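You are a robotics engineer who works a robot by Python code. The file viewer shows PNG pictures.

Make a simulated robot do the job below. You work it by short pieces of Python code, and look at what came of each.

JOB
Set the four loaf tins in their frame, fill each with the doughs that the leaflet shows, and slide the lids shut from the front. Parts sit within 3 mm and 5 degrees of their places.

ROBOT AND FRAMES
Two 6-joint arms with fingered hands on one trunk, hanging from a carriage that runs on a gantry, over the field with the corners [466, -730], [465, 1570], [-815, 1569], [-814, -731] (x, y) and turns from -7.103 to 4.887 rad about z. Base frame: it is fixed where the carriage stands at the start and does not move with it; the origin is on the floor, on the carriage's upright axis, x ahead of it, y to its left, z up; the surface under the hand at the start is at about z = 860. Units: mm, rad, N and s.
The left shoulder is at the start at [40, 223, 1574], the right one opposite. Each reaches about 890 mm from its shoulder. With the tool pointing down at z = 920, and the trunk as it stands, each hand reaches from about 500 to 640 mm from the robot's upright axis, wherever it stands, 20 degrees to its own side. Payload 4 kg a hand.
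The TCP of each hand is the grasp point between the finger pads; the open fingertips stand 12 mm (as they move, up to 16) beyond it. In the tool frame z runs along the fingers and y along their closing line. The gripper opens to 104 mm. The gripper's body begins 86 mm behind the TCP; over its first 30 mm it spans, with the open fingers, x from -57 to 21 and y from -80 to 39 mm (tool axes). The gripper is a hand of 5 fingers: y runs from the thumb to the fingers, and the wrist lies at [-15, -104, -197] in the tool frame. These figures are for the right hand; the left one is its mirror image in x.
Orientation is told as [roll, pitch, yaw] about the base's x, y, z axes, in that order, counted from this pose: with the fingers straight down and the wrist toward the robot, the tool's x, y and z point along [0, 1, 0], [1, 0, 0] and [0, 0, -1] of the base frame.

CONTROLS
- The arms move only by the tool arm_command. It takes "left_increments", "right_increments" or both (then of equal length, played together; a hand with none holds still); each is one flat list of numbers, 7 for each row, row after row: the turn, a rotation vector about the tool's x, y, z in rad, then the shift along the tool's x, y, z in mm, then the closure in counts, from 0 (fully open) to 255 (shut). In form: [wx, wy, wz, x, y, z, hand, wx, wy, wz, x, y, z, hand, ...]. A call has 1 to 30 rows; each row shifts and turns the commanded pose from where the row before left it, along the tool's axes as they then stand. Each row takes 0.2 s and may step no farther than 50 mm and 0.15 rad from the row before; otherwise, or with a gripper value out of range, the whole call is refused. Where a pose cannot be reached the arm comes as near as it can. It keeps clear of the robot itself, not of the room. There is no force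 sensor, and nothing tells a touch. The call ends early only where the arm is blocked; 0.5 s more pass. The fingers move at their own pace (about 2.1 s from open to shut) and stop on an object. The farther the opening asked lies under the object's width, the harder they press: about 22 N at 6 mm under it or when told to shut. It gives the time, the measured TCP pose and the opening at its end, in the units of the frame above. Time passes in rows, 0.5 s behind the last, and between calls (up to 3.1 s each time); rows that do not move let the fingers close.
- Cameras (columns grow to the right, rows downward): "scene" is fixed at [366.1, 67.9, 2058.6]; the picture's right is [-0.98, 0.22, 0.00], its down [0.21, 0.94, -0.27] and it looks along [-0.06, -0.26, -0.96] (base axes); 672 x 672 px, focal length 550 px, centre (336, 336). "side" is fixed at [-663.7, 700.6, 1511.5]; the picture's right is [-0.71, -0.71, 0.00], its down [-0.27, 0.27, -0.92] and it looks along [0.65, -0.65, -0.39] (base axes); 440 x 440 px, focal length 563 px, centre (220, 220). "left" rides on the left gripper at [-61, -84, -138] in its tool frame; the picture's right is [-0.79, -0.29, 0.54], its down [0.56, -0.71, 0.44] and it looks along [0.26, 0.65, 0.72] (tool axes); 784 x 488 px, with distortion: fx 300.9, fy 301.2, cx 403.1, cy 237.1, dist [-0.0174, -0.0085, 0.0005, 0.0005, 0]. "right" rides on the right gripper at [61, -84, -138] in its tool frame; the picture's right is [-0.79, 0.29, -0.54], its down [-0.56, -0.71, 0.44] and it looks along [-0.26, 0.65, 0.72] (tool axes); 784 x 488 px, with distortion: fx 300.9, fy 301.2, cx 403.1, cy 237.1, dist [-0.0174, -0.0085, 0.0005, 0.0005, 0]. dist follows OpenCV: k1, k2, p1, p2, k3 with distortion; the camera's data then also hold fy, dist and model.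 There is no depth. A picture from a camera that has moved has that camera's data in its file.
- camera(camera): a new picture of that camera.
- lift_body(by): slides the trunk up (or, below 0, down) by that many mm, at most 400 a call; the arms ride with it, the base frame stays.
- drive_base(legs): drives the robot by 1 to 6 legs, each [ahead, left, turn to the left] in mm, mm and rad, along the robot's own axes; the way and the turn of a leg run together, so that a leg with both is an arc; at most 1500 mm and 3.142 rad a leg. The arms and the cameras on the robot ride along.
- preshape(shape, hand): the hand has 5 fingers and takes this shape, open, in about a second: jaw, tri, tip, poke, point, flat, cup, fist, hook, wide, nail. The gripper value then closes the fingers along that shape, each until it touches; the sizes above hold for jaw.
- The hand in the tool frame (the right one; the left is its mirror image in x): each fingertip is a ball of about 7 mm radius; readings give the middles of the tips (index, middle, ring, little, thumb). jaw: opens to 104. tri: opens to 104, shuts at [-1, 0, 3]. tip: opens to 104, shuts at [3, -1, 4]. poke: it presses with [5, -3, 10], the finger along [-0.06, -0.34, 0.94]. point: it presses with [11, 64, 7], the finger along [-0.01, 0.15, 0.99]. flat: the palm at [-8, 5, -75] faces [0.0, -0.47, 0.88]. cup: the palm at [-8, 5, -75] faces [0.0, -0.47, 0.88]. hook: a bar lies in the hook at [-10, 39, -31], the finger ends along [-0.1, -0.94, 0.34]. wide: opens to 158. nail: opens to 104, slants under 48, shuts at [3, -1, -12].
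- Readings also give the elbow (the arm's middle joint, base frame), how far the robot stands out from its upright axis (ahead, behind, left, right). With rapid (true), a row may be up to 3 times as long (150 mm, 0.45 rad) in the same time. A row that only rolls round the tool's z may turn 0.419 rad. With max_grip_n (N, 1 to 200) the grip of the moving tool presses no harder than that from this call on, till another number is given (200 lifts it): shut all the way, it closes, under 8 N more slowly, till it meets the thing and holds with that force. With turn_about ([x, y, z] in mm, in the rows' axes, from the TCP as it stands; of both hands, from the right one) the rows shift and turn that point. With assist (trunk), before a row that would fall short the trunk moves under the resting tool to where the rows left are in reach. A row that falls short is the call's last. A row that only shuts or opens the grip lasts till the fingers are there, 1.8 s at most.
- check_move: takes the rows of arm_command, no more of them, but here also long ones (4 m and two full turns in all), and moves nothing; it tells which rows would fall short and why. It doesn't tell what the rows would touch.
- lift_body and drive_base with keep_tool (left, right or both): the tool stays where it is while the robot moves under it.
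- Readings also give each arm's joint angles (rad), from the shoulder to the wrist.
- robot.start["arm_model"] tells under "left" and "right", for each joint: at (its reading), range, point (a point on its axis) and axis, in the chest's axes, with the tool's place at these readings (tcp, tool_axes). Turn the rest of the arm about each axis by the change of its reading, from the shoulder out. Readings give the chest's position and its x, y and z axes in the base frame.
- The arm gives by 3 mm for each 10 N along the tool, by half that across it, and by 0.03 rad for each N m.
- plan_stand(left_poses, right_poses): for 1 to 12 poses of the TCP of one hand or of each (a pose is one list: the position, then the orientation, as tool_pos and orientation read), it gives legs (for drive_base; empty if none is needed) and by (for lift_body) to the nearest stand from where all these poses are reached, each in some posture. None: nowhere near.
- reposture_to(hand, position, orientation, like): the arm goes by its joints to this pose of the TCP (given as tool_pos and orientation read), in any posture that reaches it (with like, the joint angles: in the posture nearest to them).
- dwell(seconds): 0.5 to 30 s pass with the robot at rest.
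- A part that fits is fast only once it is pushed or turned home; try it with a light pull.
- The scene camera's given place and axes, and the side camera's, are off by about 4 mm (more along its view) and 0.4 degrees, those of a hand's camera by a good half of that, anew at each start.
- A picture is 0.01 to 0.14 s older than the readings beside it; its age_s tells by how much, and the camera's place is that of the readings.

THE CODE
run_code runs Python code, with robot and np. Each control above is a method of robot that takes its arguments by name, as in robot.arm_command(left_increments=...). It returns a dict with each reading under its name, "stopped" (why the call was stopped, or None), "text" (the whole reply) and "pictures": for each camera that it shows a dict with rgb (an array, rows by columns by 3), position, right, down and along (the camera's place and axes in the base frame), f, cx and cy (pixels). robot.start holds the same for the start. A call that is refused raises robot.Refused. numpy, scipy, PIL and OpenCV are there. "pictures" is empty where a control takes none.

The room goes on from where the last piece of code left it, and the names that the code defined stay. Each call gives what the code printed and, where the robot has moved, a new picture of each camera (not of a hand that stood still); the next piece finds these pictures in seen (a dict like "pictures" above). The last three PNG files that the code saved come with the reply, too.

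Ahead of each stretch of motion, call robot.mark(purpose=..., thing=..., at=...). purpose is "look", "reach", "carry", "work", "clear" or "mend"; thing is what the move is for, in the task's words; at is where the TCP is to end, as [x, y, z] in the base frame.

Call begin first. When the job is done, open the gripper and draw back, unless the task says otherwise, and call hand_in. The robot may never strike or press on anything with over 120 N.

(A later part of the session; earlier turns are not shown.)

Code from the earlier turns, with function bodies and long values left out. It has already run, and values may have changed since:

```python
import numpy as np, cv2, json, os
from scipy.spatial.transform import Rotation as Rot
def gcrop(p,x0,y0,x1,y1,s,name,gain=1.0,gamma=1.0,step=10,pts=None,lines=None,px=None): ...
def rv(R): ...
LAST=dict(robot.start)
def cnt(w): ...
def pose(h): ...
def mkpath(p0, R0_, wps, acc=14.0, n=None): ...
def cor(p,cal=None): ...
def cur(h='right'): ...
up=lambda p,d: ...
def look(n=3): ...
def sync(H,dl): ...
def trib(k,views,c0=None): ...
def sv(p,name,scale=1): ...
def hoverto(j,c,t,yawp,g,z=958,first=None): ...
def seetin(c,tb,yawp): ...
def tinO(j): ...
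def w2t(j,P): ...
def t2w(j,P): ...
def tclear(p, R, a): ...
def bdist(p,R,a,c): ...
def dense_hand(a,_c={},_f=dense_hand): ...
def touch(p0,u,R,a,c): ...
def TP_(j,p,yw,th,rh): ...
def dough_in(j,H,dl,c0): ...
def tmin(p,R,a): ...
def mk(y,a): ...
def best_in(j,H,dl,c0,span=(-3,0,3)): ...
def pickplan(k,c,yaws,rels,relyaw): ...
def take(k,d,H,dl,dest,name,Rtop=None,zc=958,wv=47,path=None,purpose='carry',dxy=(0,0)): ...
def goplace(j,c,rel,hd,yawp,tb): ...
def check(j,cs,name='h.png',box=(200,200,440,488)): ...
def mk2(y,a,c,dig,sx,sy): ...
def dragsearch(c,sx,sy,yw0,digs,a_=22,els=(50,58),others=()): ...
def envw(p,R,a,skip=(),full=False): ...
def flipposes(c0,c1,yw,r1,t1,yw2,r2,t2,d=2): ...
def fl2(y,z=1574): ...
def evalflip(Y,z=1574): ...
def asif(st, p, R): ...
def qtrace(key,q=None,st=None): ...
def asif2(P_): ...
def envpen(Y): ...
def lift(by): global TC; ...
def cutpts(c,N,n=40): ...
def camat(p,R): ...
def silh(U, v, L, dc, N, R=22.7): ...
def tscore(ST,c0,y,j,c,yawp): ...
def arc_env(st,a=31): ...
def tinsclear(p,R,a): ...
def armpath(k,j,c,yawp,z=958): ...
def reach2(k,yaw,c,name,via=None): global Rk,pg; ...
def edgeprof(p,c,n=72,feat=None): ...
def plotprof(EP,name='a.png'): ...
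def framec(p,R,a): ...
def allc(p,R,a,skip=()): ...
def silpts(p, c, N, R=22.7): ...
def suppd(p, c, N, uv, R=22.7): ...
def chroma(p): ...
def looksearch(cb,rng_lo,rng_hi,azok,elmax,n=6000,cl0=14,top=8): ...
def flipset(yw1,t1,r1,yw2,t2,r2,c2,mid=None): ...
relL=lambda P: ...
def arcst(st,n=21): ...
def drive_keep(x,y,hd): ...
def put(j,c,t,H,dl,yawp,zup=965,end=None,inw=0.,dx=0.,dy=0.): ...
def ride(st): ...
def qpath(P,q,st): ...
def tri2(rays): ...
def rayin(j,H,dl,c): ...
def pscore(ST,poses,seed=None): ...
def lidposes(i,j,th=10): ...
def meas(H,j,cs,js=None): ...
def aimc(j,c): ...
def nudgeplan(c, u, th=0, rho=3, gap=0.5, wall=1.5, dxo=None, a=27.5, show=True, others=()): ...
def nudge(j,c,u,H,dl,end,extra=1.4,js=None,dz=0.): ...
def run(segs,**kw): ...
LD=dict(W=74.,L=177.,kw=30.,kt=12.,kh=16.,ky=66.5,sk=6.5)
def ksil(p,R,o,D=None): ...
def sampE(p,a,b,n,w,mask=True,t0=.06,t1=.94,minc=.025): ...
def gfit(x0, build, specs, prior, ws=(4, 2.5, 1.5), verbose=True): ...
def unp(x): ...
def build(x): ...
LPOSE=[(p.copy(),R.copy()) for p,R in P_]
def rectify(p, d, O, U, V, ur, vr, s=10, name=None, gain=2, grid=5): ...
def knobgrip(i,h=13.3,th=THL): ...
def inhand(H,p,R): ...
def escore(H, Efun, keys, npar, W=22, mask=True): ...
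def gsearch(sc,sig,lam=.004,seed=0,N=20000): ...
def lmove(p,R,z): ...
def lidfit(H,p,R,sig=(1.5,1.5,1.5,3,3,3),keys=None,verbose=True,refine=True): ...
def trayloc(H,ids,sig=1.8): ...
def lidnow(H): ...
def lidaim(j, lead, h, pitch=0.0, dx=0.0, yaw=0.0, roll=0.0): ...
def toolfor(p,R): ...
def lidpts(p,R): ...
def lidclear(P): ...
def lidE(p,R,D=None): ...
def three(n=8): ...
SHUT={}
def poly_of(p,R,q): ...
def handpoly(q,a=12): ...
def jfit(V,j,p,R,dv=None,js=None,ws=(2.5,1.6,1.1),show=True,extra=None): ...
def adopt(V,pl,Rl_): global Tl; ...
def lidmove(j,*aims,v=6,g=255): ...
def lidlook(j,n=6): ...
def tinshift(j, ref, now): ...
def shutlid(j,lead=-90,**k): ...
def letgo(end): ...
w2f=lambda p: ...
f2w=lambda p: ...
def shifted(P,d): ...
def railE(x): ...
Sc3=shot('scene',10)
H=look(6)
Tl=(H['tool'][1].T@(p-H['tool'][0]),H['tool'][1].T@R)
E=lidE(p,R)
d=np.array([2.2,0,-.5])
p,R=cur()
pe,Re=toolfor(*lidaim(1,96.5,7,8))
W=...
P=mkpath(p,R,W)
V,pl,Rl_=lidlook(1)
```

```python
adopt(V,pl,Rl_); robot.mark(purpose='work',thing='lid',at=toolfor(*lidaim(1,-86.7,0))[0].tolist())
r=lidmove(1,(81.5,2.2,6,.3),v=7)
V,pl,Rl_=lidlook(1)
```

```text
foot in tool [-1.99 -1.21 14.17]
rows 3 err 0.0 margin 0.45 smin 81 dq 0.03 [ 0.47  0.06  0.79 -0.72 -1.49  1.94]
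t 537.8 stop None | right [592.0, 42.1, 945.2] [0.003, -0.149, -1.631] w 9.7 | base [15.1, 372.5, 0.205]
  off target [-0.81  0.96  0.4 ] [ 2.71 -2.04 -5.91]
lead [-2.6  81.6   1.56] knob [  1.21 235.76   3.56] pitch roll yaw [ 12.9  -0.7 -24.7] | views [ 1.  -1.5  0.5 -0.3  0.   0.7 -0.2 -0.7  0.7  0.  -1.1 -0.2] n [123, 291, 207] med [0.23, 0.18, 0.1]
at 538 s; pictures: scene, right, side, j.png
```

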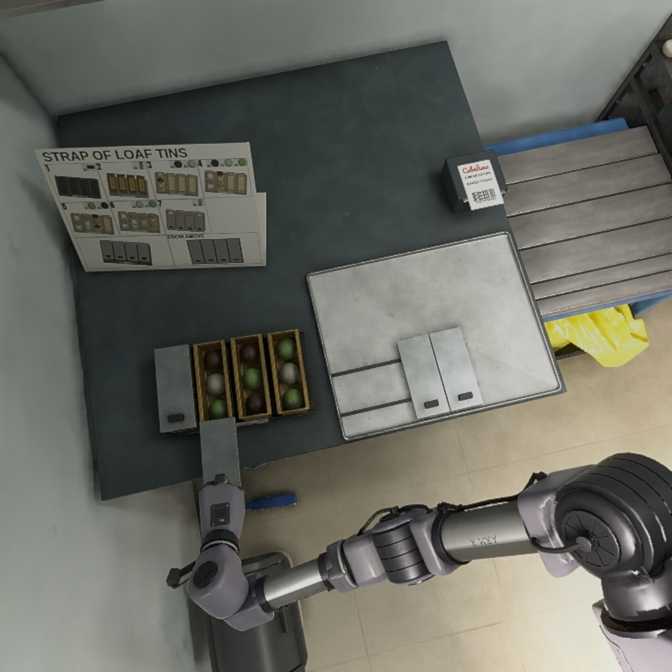

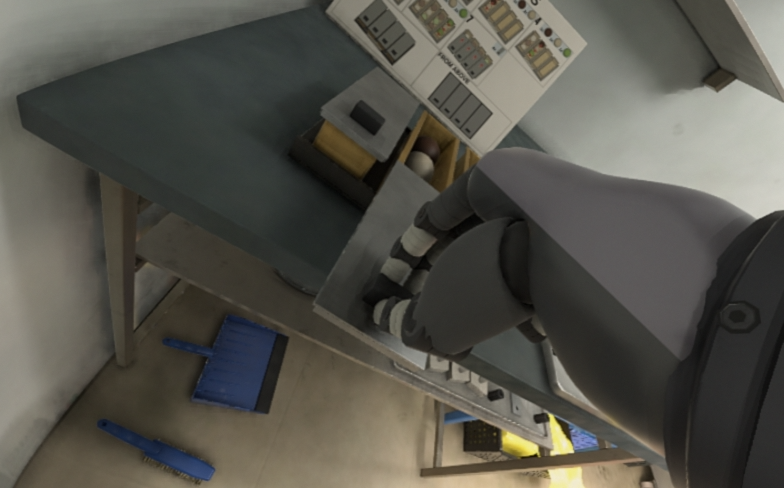

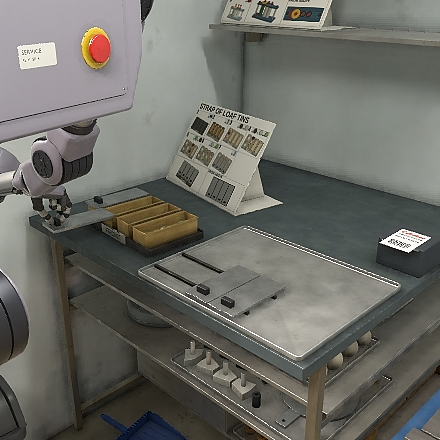

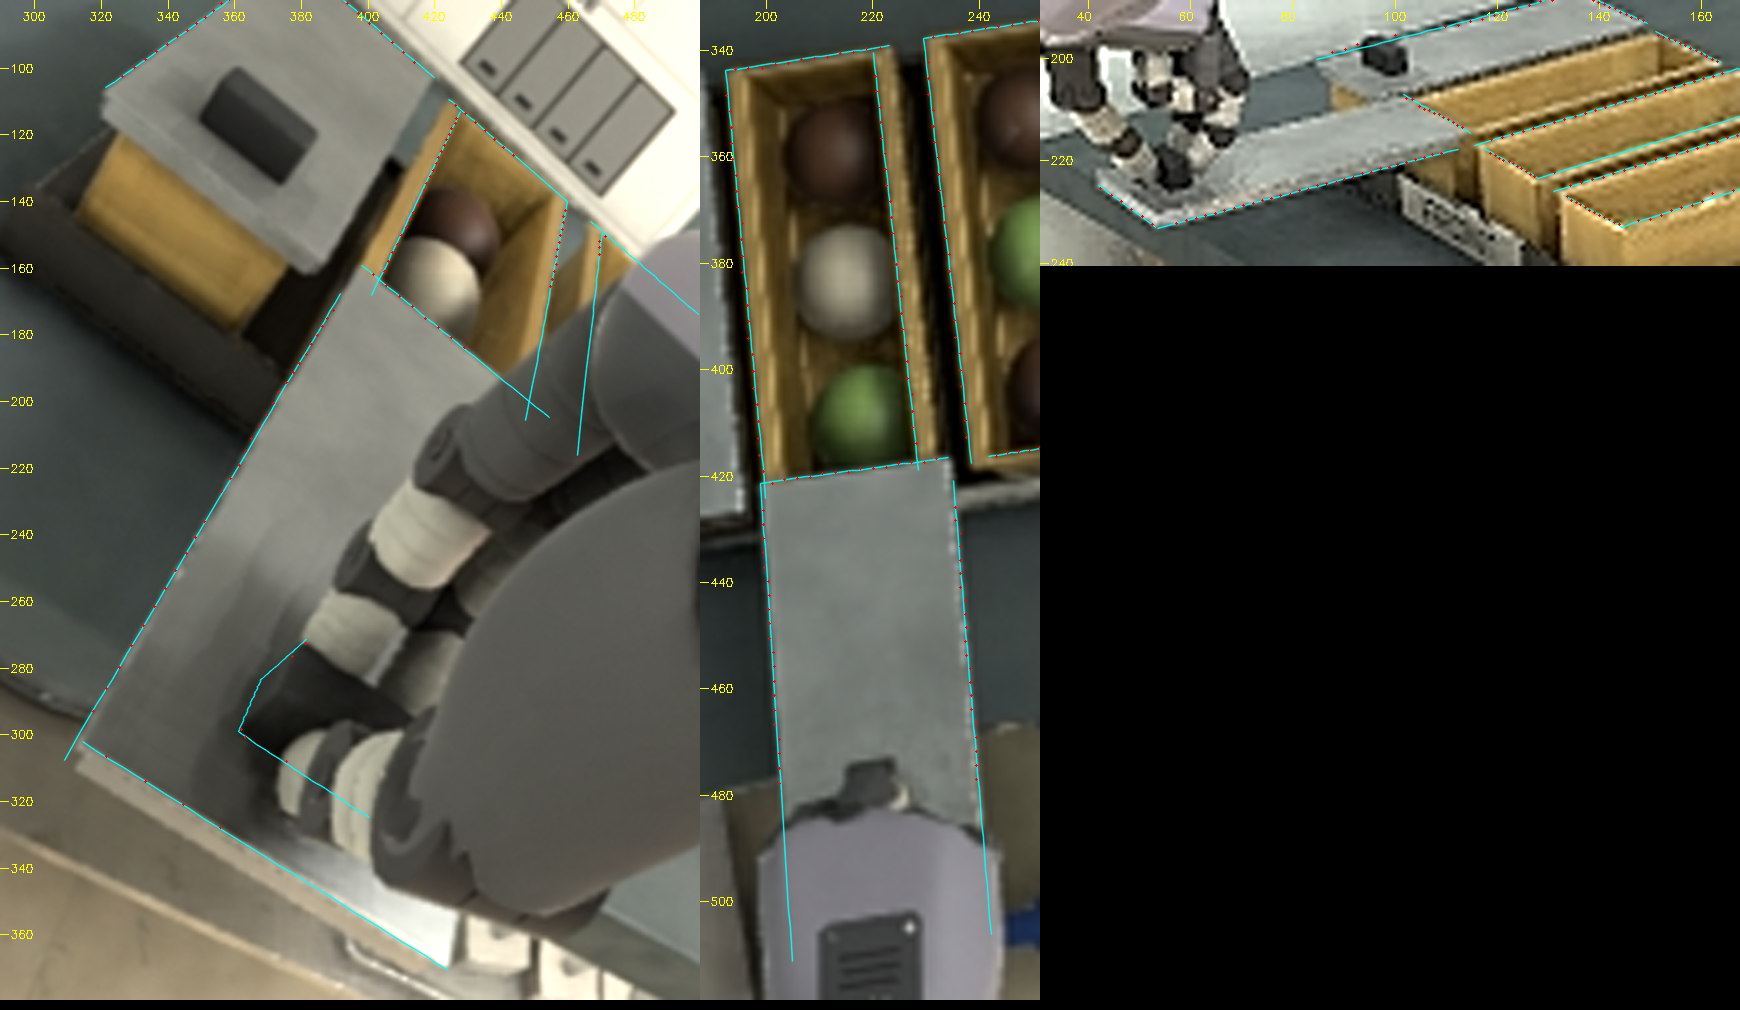

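```python
adopt(V,pl,Rl_)
r=lidmove(1,(81.5,.8,6,0),(81.5,-.6,6,0),v=3)
V,pl,Rl_=lidlook(1)
```

```text
foot in tool [-1.63 -1.42 13.53]
rows 4 err 0.0 margin 0.46 smin 81 dq 0.02 [ 0.46  0.06  0.79 -0.73 -1.47  1.94]
t 538.9 stop None | right [591.0, 42.3, 940.8] [-0.002, -0.16, -1.601] w 9.7 | base [15.1, 372.5, 0.205]
  off target [-1.13  1.33 -0.6 ] [-3.9   3.32  3.36]
lead [ 0.74 81.25 -0.04] knob [  0.2  235.47  -0.13] pitch roll yaw [-0.6  5.8  3.5] | views [ 1.8 -0.5  1.1 -0.2  0.   0.7 -0.2 -0.7  0.6 -1.  -0.5  1.2] n [106, 291, 209] med [0.17, 0.17, 0.09]
at 539 s; pictures: scene, right, side, j.png
```

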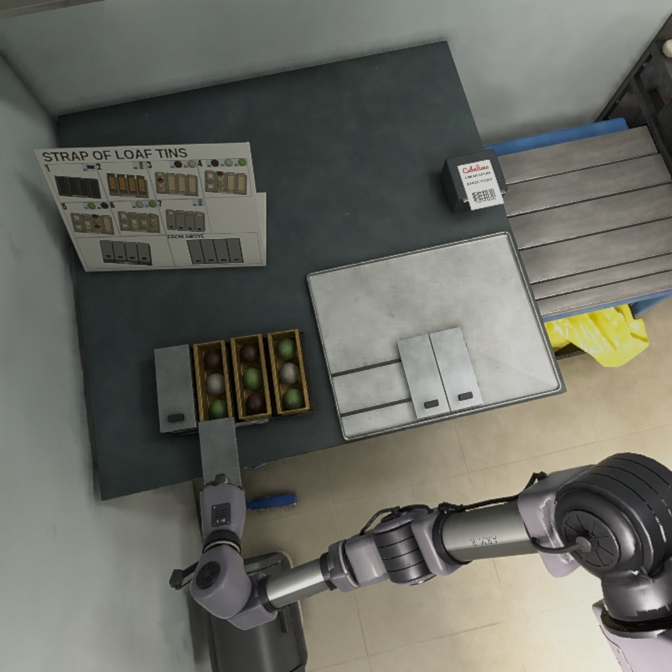

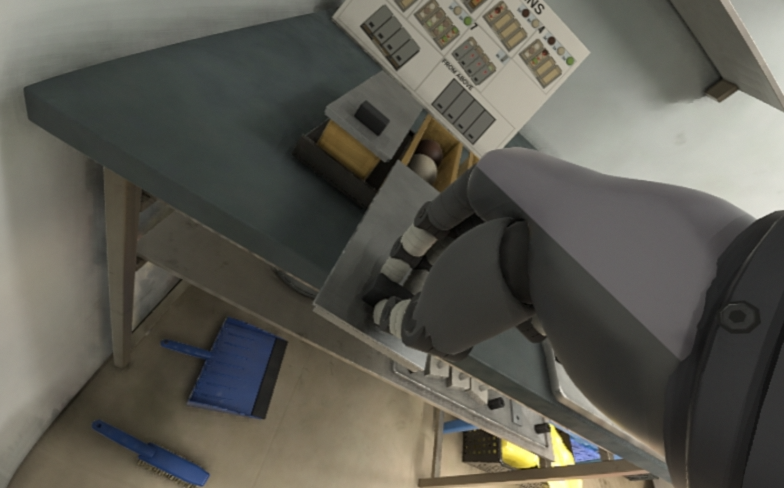

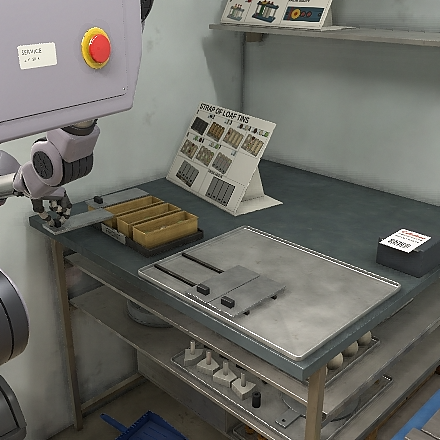

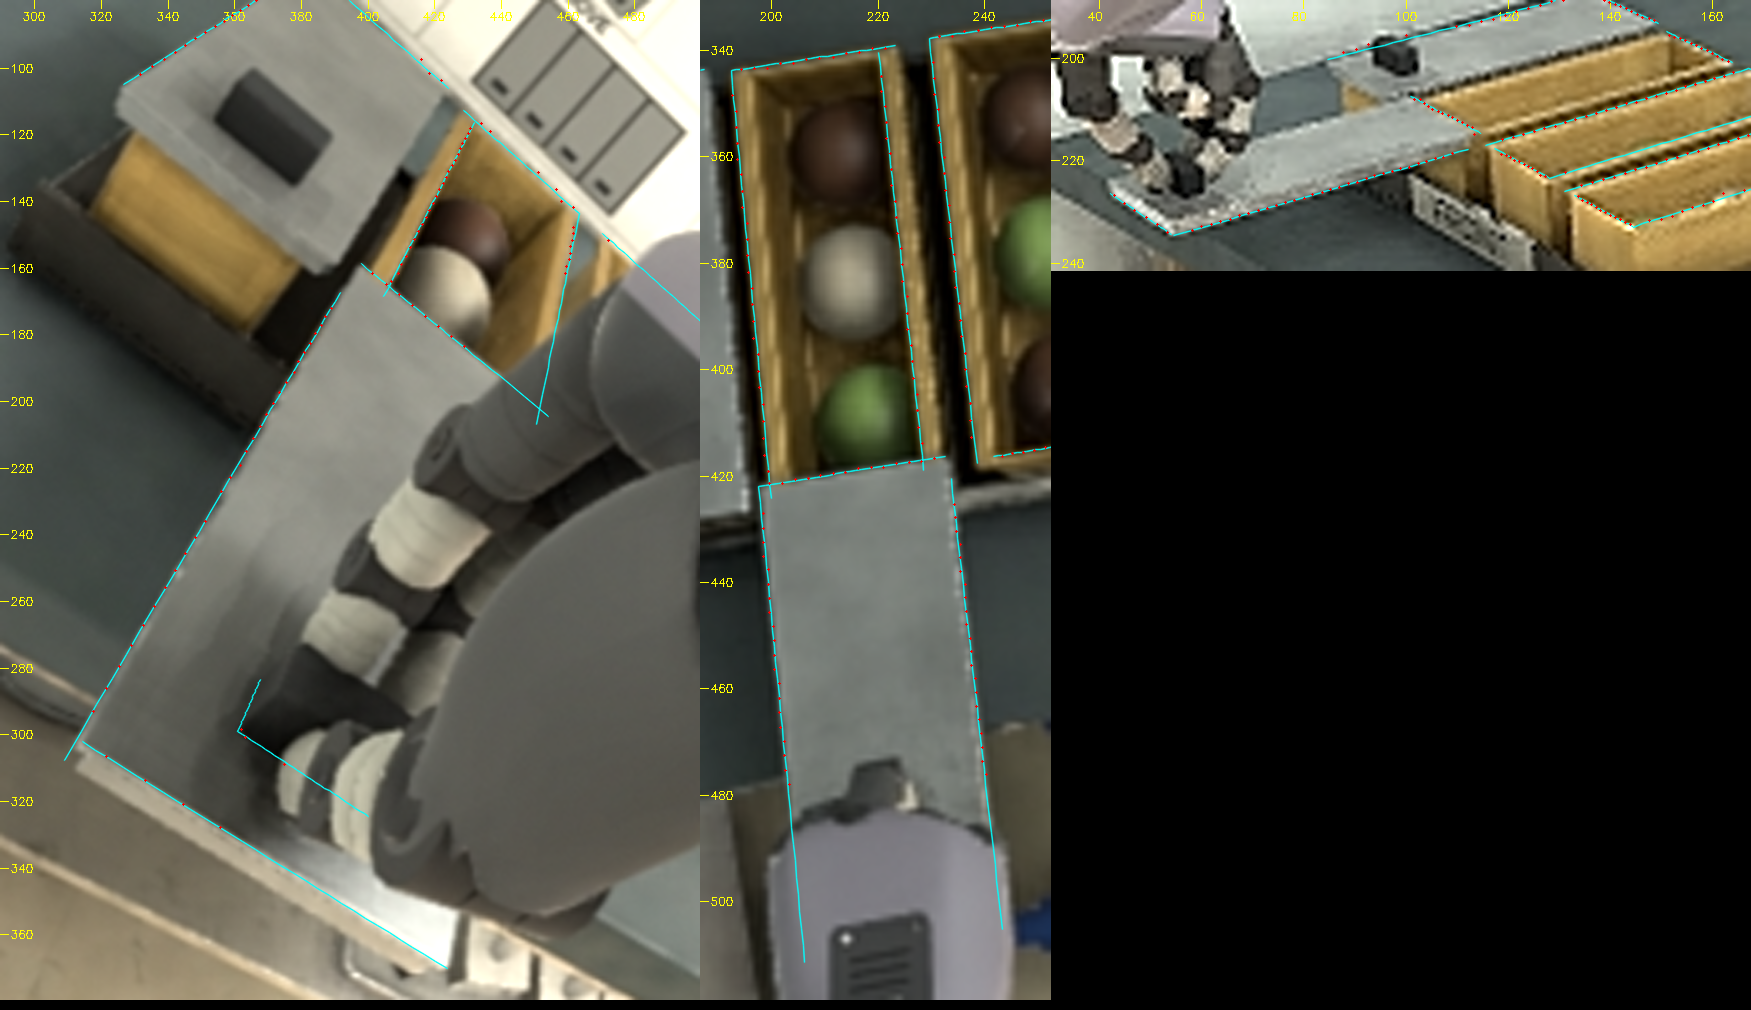

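```python
adopt(V,pl,Rl_)
r=lidmove(1,(68,-.2,1,.7,3,3),v=4)
V,pl,Rl_=lidlook(1); print(tinshift(1,Sc3,V[1]),tinshift(2,Sc3,V[1]))
```

```text
foot in tool [-1.74 -1.36 14.07]
rows 4 err 0.0 margin 0.47 smin 81 dq 0.01 [ 0.45  0.08  0.79 -0.72 -1.46  1.92]
t 540.2 stop None | right [590.2, 27.7, 942.2] [0.008, -0.162, -1.605] w 9.9 | base [15.1, 372.5, 0.205]
  off target [-1.37  0.03  0.65] [-3.54 -8.65 -2.26]
lead [ 1.04 68.39  1.04] knob [  1.38 222.61   0.4 ] pitch roll yaw [-4.2 -5.9 -2.2] | views [ 2.5 -0.  -0.4 -0.3 -0.   0.6 -0.2 -0.6  0.7  0.3 -0.3 -0.3] n [103, 285, 205] med [0.2, 0.17, 0.09]
[0. 0.] [0. 0.]
at 540 s; pictures: scene, right, side, j.png
```

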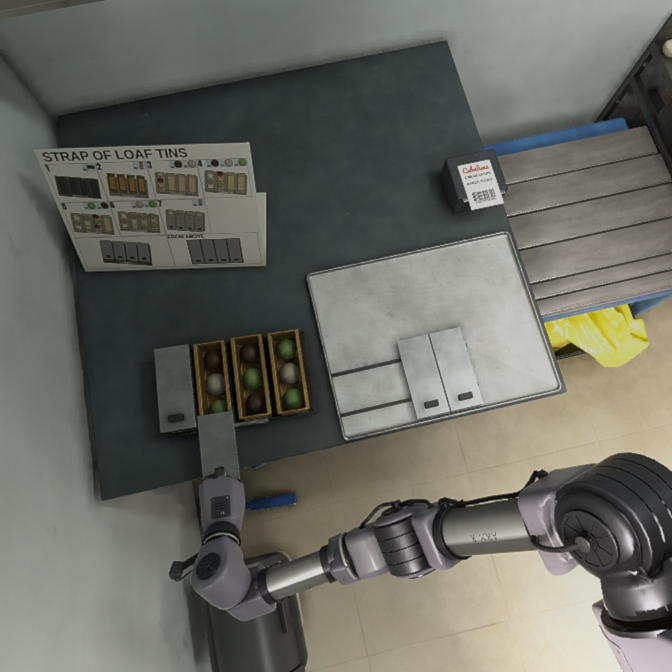

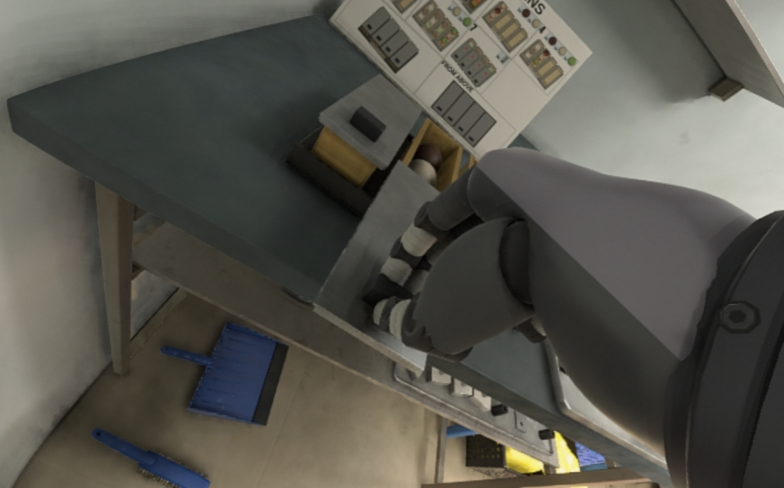

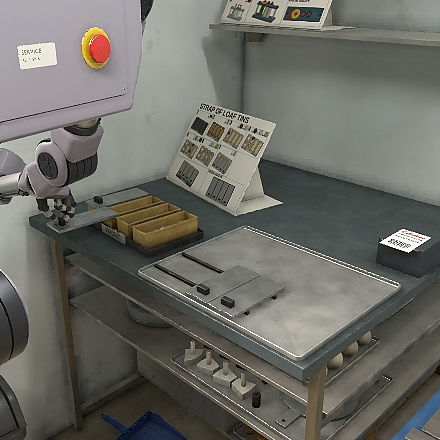

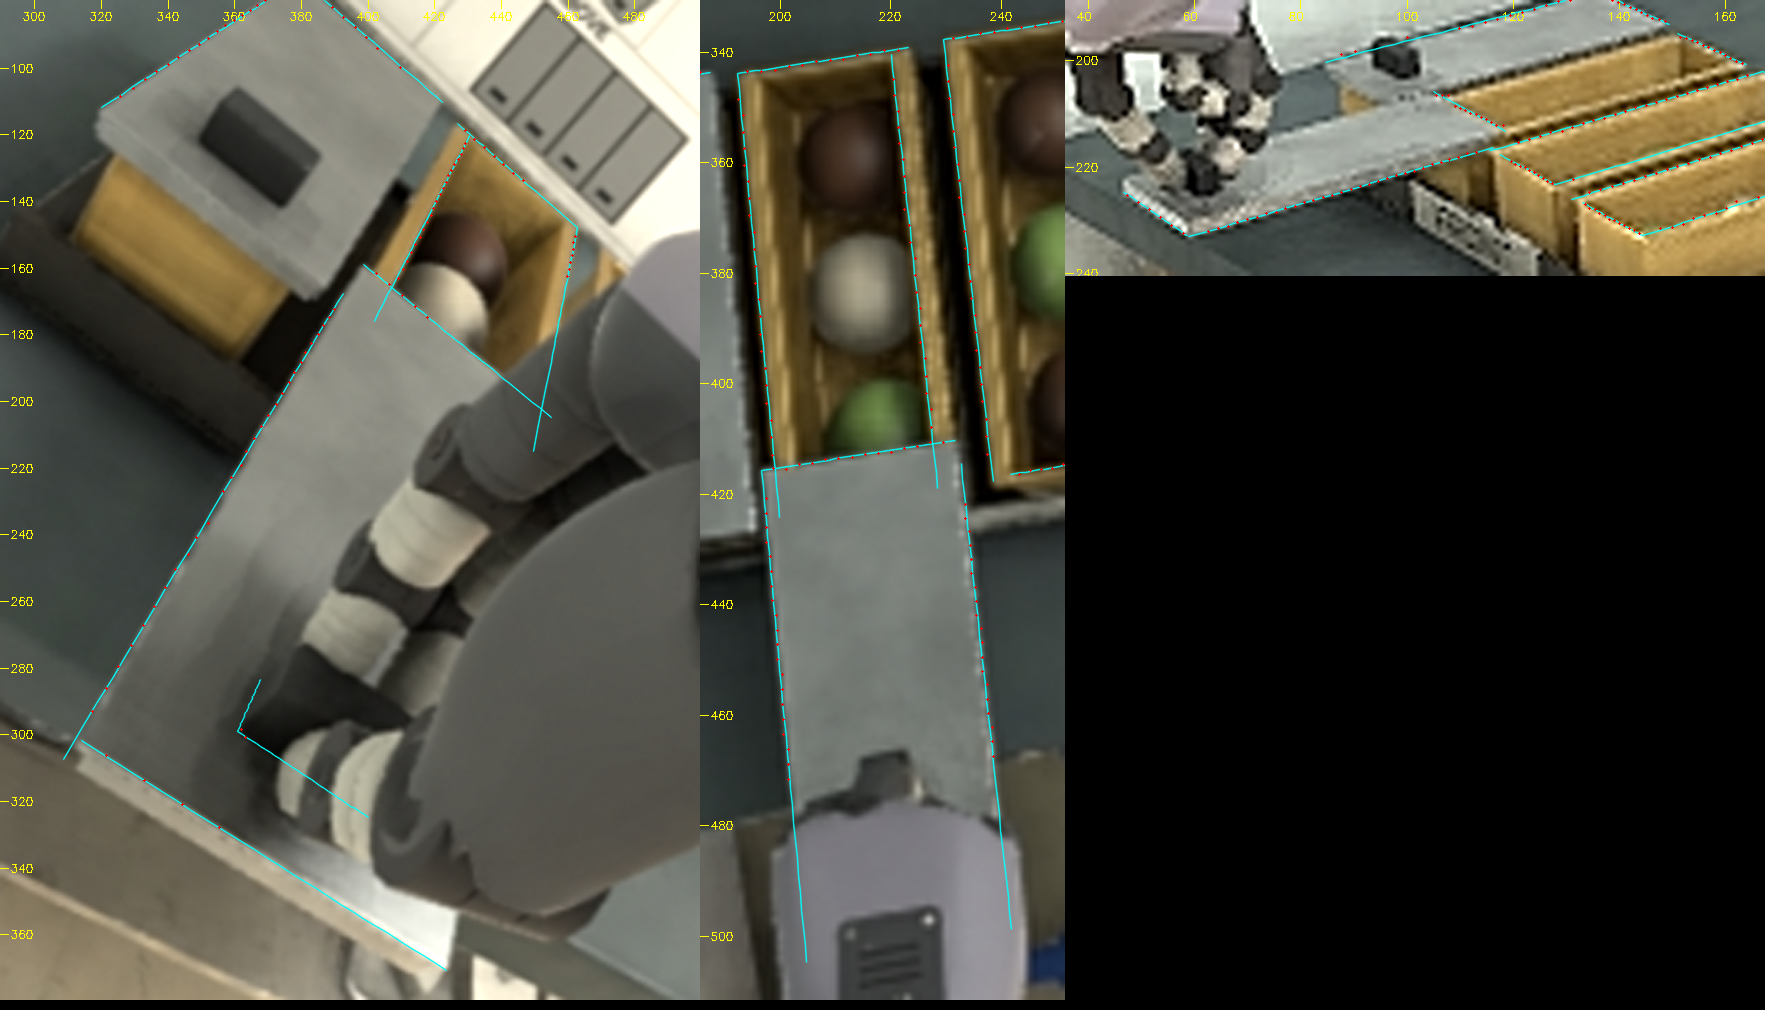

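```python
adopt(V,pl,Rl_)
r=lidmove(1,(38,.3,0,.3,0,0),v=9)
V,pl,Rl_=lidlook(1); print(tinshift(1,Sc3,V[1]),tinshift(2,Sc3,V[1]))
```

```text
foot in tool [-1.49 -1.23 13.87]
rows 4 err 0.0 margin 0.50 smin 82 dq 0.01 [ 0.43  0.13  0.81 -0.67 -1.44  1.89]
t 541.3 stop None | right [586.2, -2.8, 942.8] [-0.003, -0.158, -1.603] w 9.9 | base [15.1, 372.5, 0.205]
  off target [-3.06 -0.63  1.12] [-0.43  3.81 -2.5 ]
lead [ 0.09 37.29  0.61] knob [  0.1  191.51   0.43] pitch roll yaw [-1.2  1.9 -0. ] | views [ 2.6 -0.8  1.  -0.3  0.   0.6 -0.1 -0.6  0.7 -0.8 -0.4 -0.4] n [108, 272, 199] med [0.19, 0.18, 0.1]
[0.   0.11] [0. 0.]
at 541 s; pictures: scene, right, side, j.png
```

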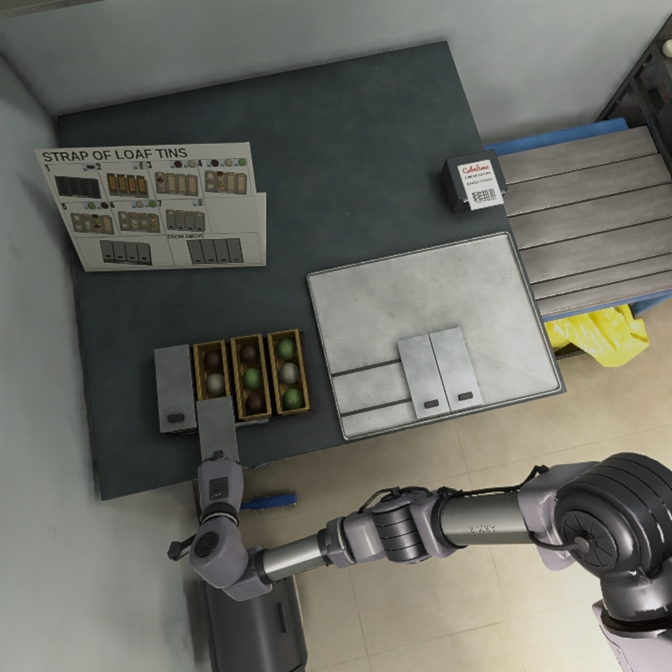

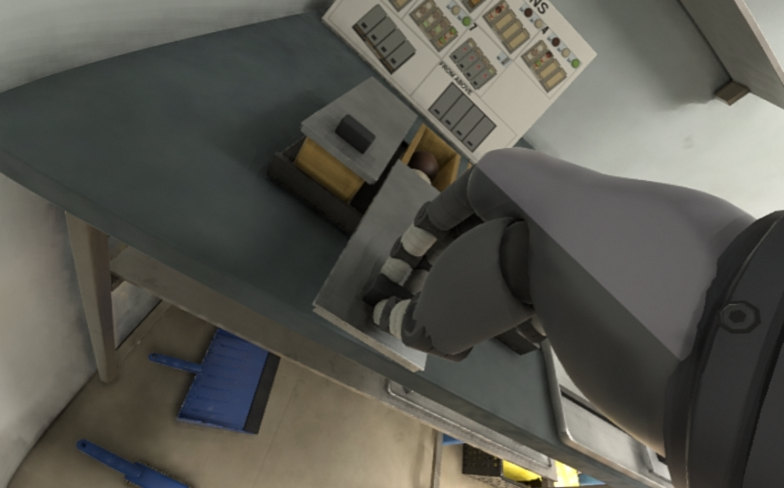

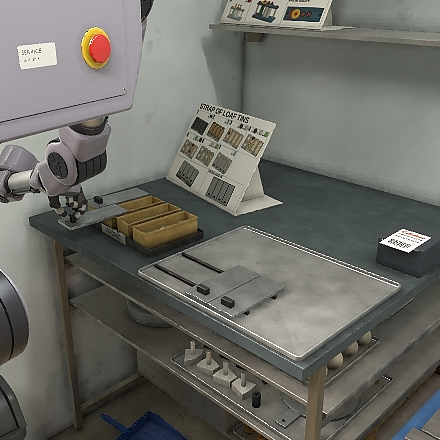

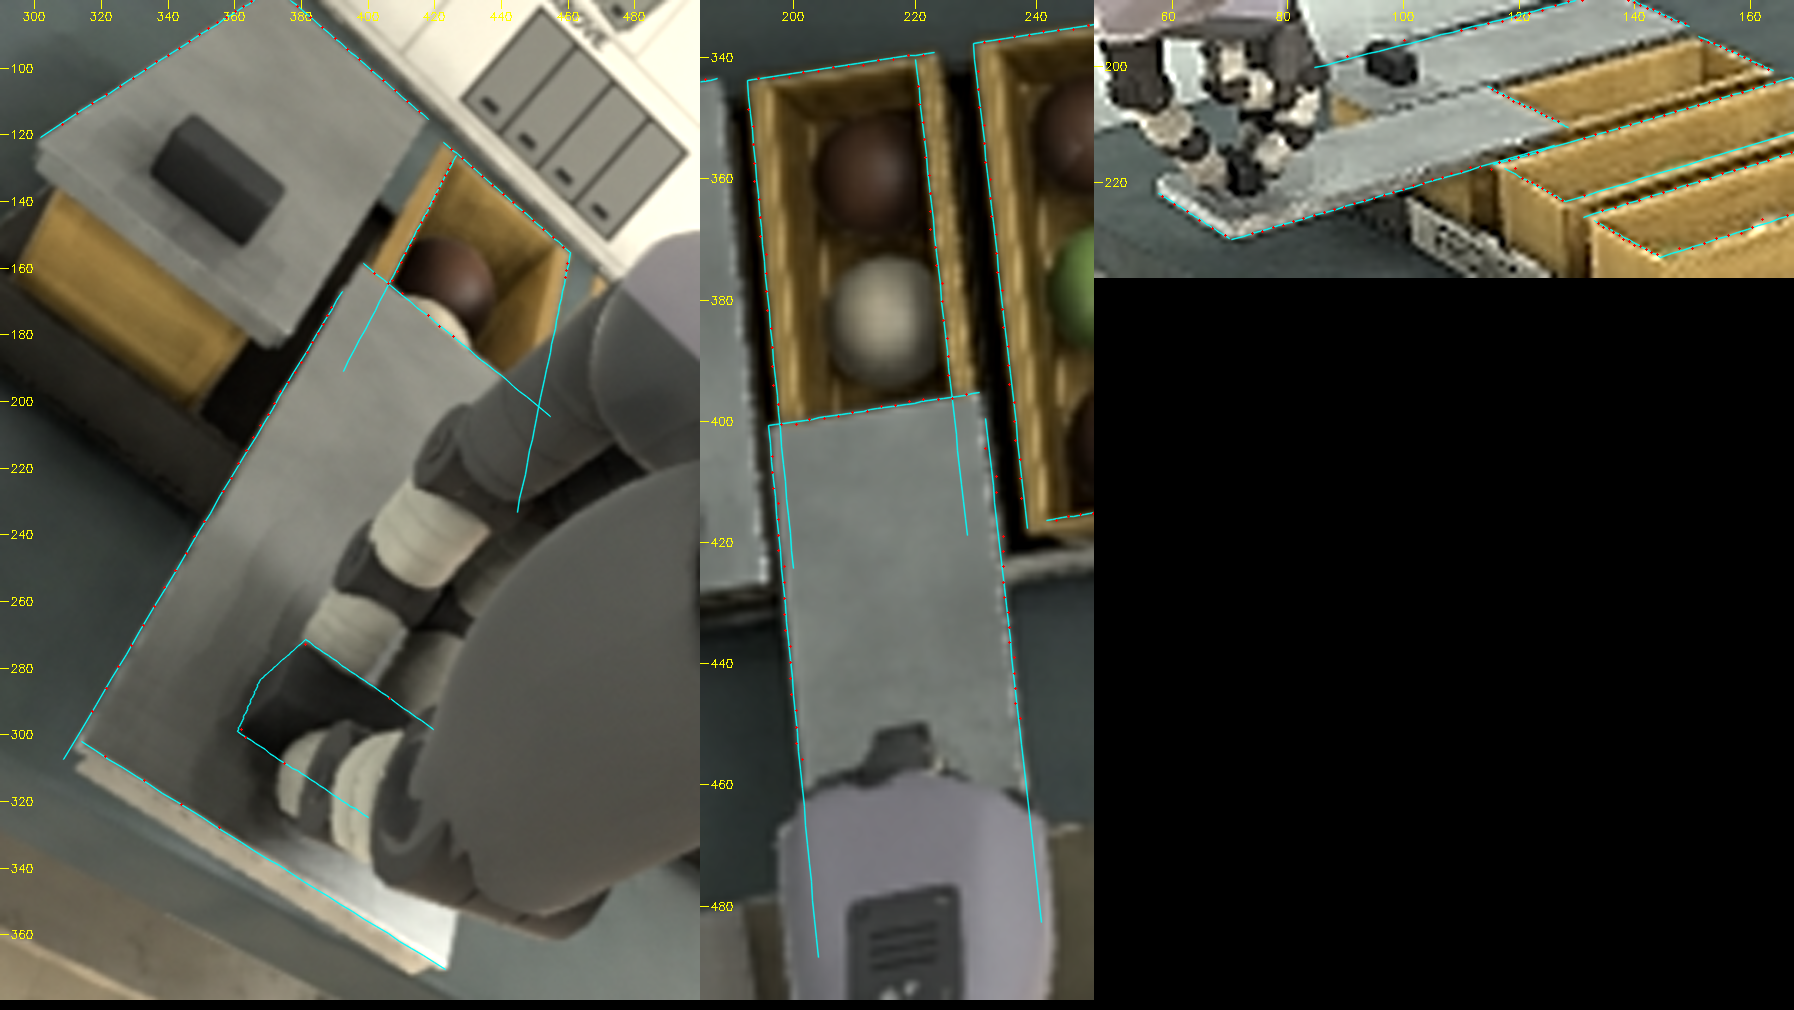

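```python
adopt(V,pl,Rl_)
W=[(*toolfor(*lidaim(1,-78,.5,0,.1)),18,3),(*toolfor(*lidaim(1,-87.8,.5,0,.1)),3,0)]
r=run([(W,255)])
V,pl,Rl_=lidlook(1); print(tinshift(2,Sc3,V[1]))
```

```text
foot in tool [-1.49 -1.37 14.1 ]
rows 10 err 0.0 margin 0.56 smin 71 dq 0.03 [ 0.42  0.34  0.74 -0.51 -1.29  1.82]
t 543.7 stop None | right [577.7, -126.6, 941.6] [0.0, -0.149, -1.601] w 9.9 | base [15.1, 372.5, 0.205]
  off target [-2.58  1.16 -0.53] [ 7.58 -1.21  2.31]
lead [ -1.16 -87.65  -0.26] knob [ 0.03 66.56  0.43] pitch roll yaw [ 4.5 -1.9 -7.7] | views [ 1.6 -2.7  0.7 -0.2  0.   0.6 -0.2 -0.9  0.7 -2.  -1.  -0.1] n [125, 213, 161] med [0.18, 0.17, 0.11]
[0. 0.]
at 544 s; pictures: scene, right, side, j.png
```

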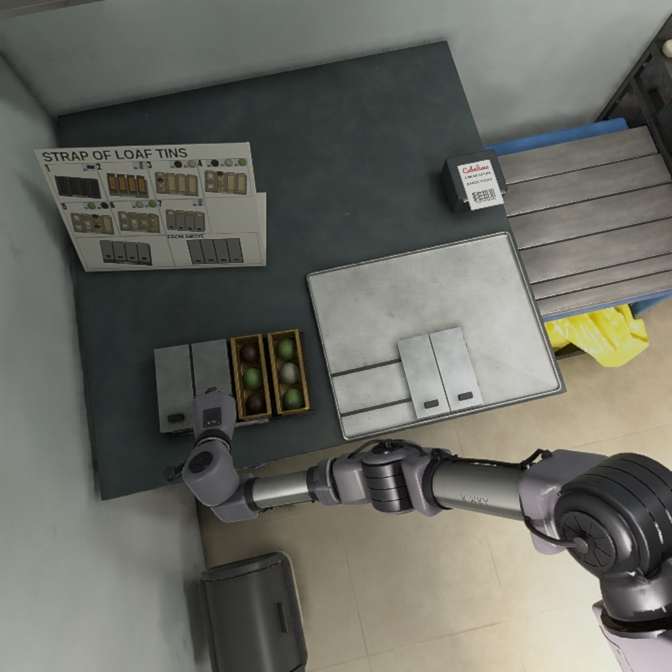

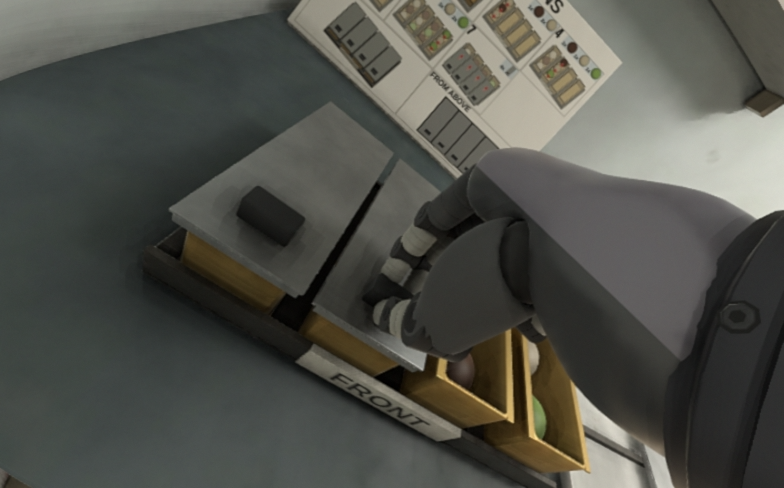

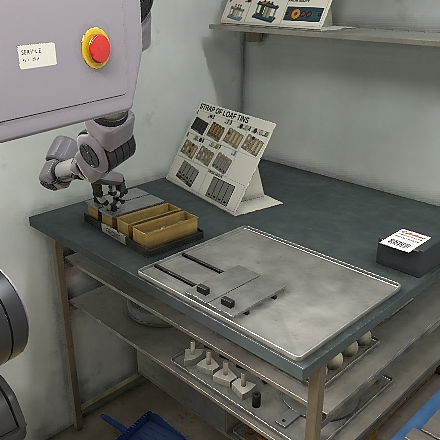

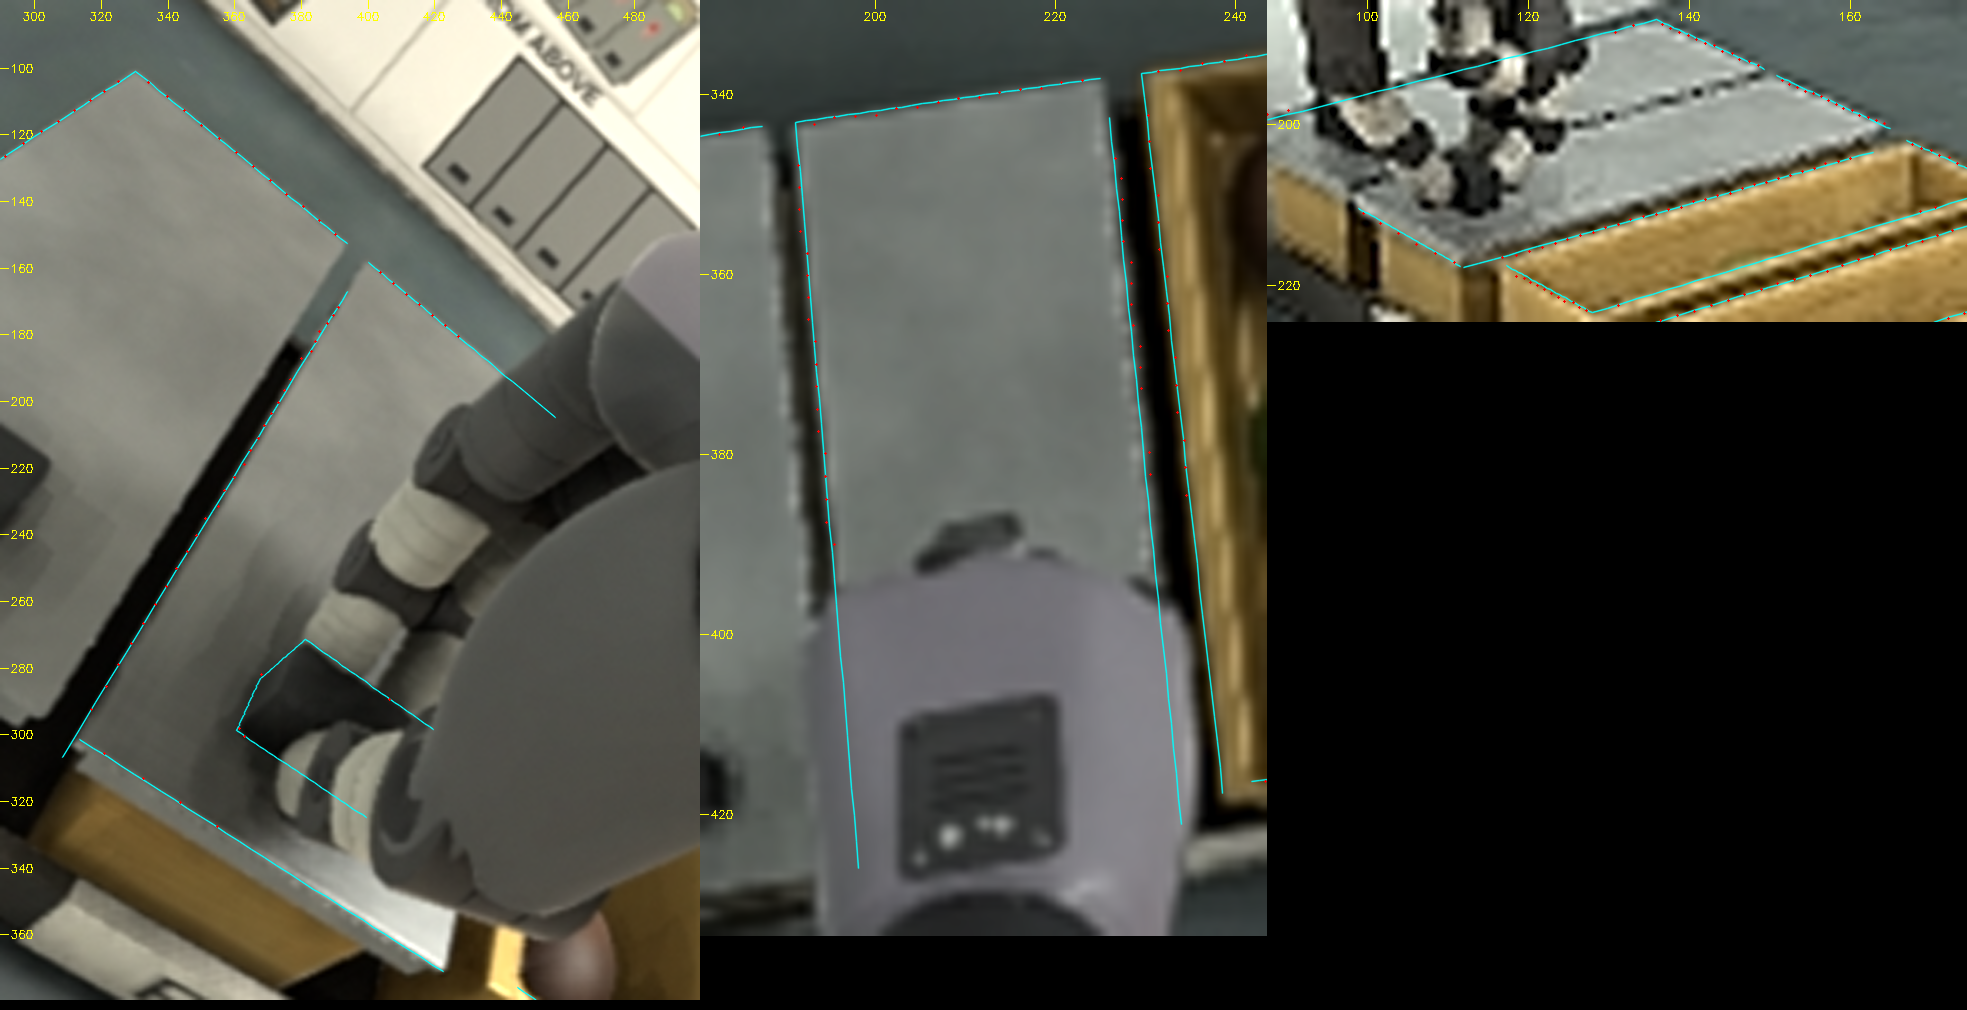

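```python
adopt(V,pl,Rl_); V1=V; SHUT[1]=(pl,Rl_)
p,R=cur(); pg,Rk=knobgrip(2,h=13.9); ph=pg-32*Rk[:,2]
W=[(p+[0,2,0]-22*R[:,2],R,14,10),(p+[-25,15,45],R,30,25),(np.array([330,-70,975.]),Rk,48,40),(up(ph,16)+[12,0,0],Rk,45,12),(ph,Rk,20,0)]
P=mkpath(p,R,W); print([(tinsclear(a,A,19.2)[0],envw(a,A,19.2)[0],int(a[2])) for a,A in P])
run([(W,cnt(25))],dry=True);
```

```text
foot in tool [-1.43 -1.65 14.07]
[(9.9, 77.4, 952), (26.5, 94.0, 969), (43.0, 110.1, 985), (43.3, 109.3, 984), (42.6, 106.8, 981), (42.0, 104.4, 979), (40.2, 90.7, 977), (60.7, 65.9, 972), (95.8, 56.6, 965), (135.5, 48.8, 957), (176.4, 41.7, 949), (210.7, 36.6, 943), (228.6, 27.3, 932), (233.1, 20.6, 924)]
rows 14 err 0.0 margin 0.21 smin 78 dq 0.22 [-0.95  0.11  1.89 -0.72 -1.29  2.18]
at 544 s; pictures: scene, side
```

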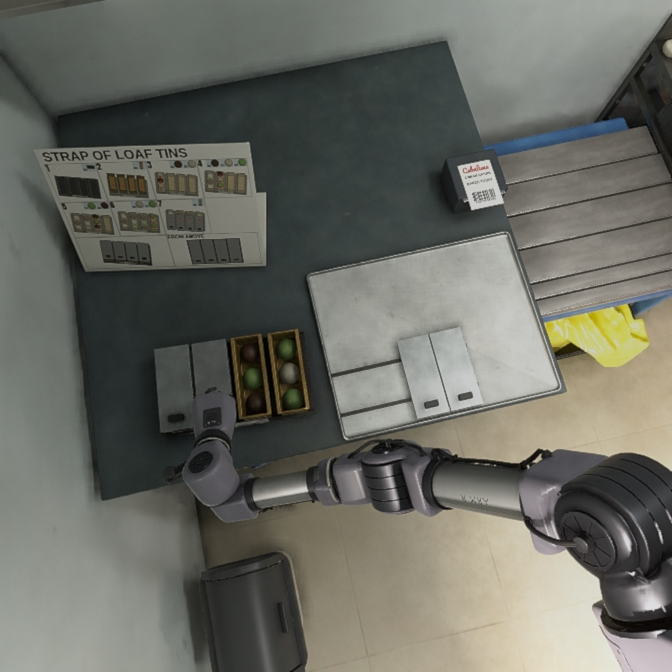

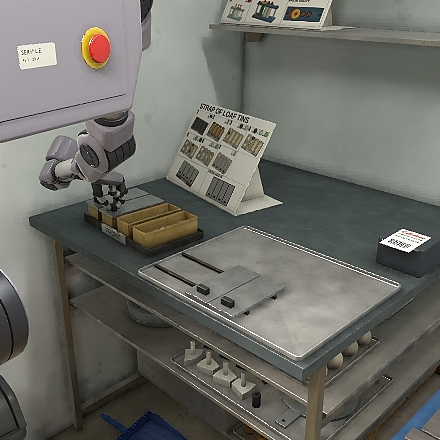

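```python
H=V[0]; dv=jfit.x[6:9]; q=cor(H); L=[]
for j in range(4):
    for sx in (-28,28): L.append((t2w(j,[sx,86.5,880])-dv,t2w(j,[sx,86.5,917 if j<2 else 925])-dv))
gcrop(q,160,190,600,488,3.5,'a.png',lines=L,step=20,gain=1.6);
```

```text
at 544 s; pictures: a.png
```

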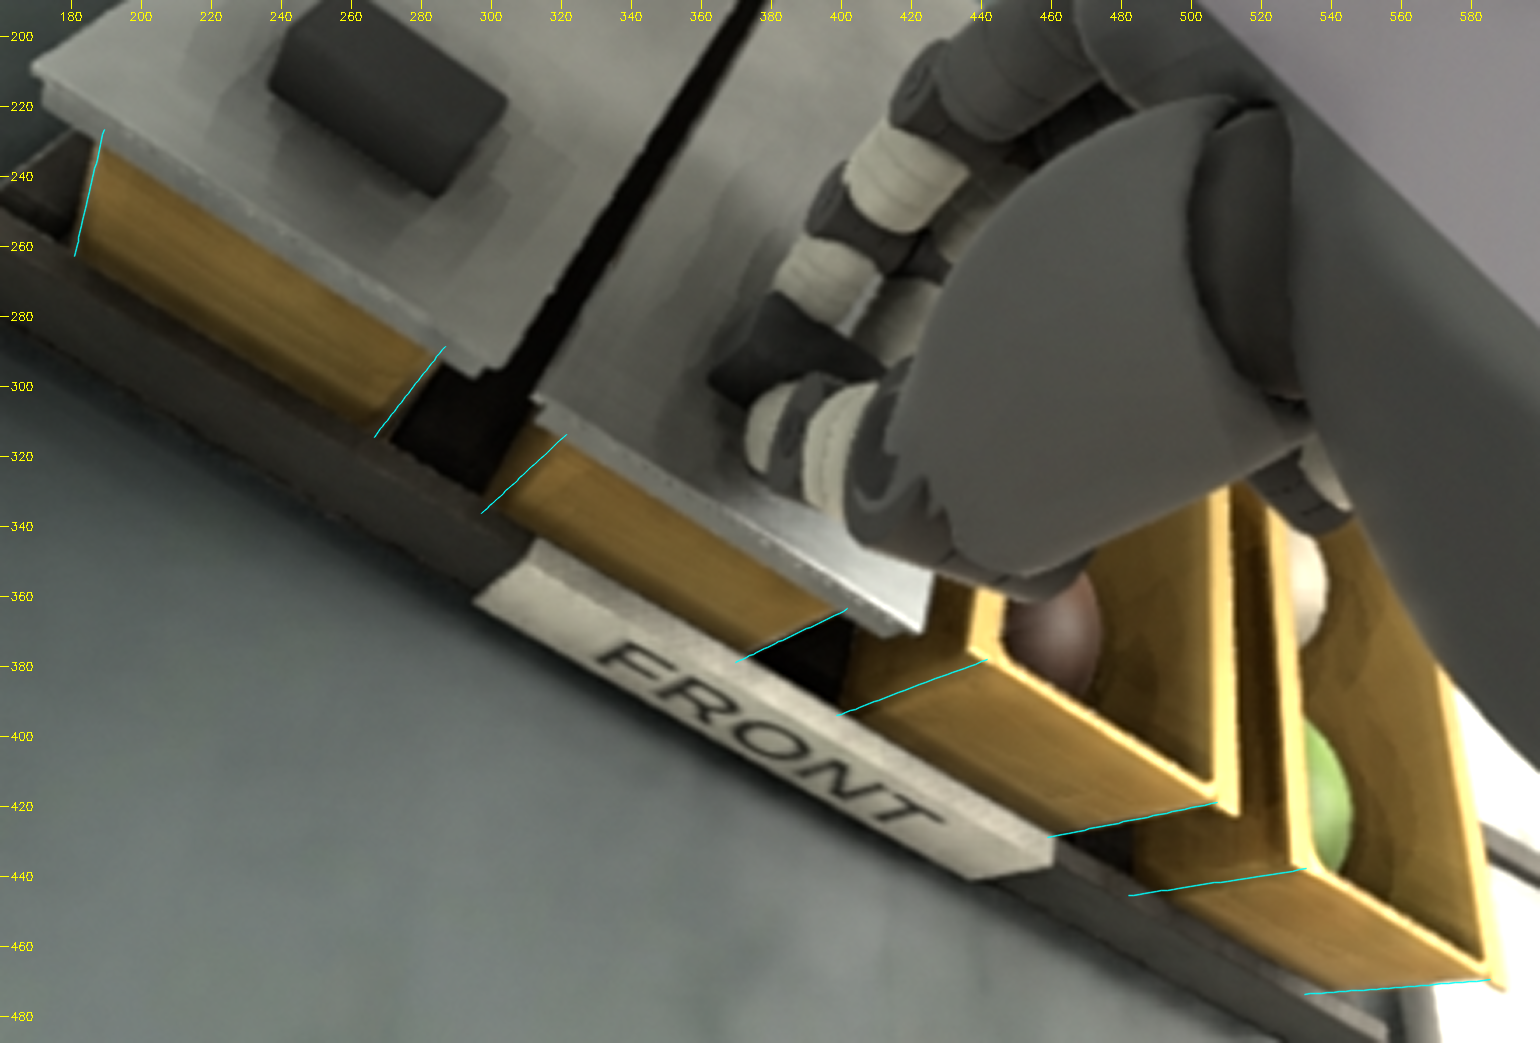

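```python
p,R=cur(); pa=p+[-10,6,34]
robot.mark(purpose='clear',thing='lid',at=pa.tolist())
r=run([(1,cnt(25)),([(p+[0,2,0]-22*R[:,2],R,14,10),(pa,R,25,0)],cnt(25))])
V=three(8); pl,Rl_=jfit(V,1,*lidaim(1,-87.3,0),dv=pose('right')[0]-V[0]['tool'][0]+[1.9,-1.2,.6]); SHUT[1]=(pl,Rl_)
```

```text
rows 4 err 0.0 margin 0.56 smin 72 dq 0.11 [ 0.32  0.37  1.   -0.45 -1.44  1.75]
t 545.8 stop None | right [566.9, -119.3, 974.0] [0.0, -0.15, -1.601] w 25.2 | base [15.1, 372.5, 0.205]
  off target [-3.24  2.72 -2.08] [-2.27 -0.32  0.67]
lead [ -0.24 -87.49  -0.07] knob [-0.24 66.73  0.21] pitch roll yaw [ 1.8 -0.4 -0. ] | views [ 1.2 -2.   1.6 -0.2  0.1  0.8 -0.2 -0.8  0.6 -1.3 -0.6  0.9] n [149, 210, 168] med [0.18, 0.17, 0.12]
at 546 s; pictures: scene, right, side, j.png
```

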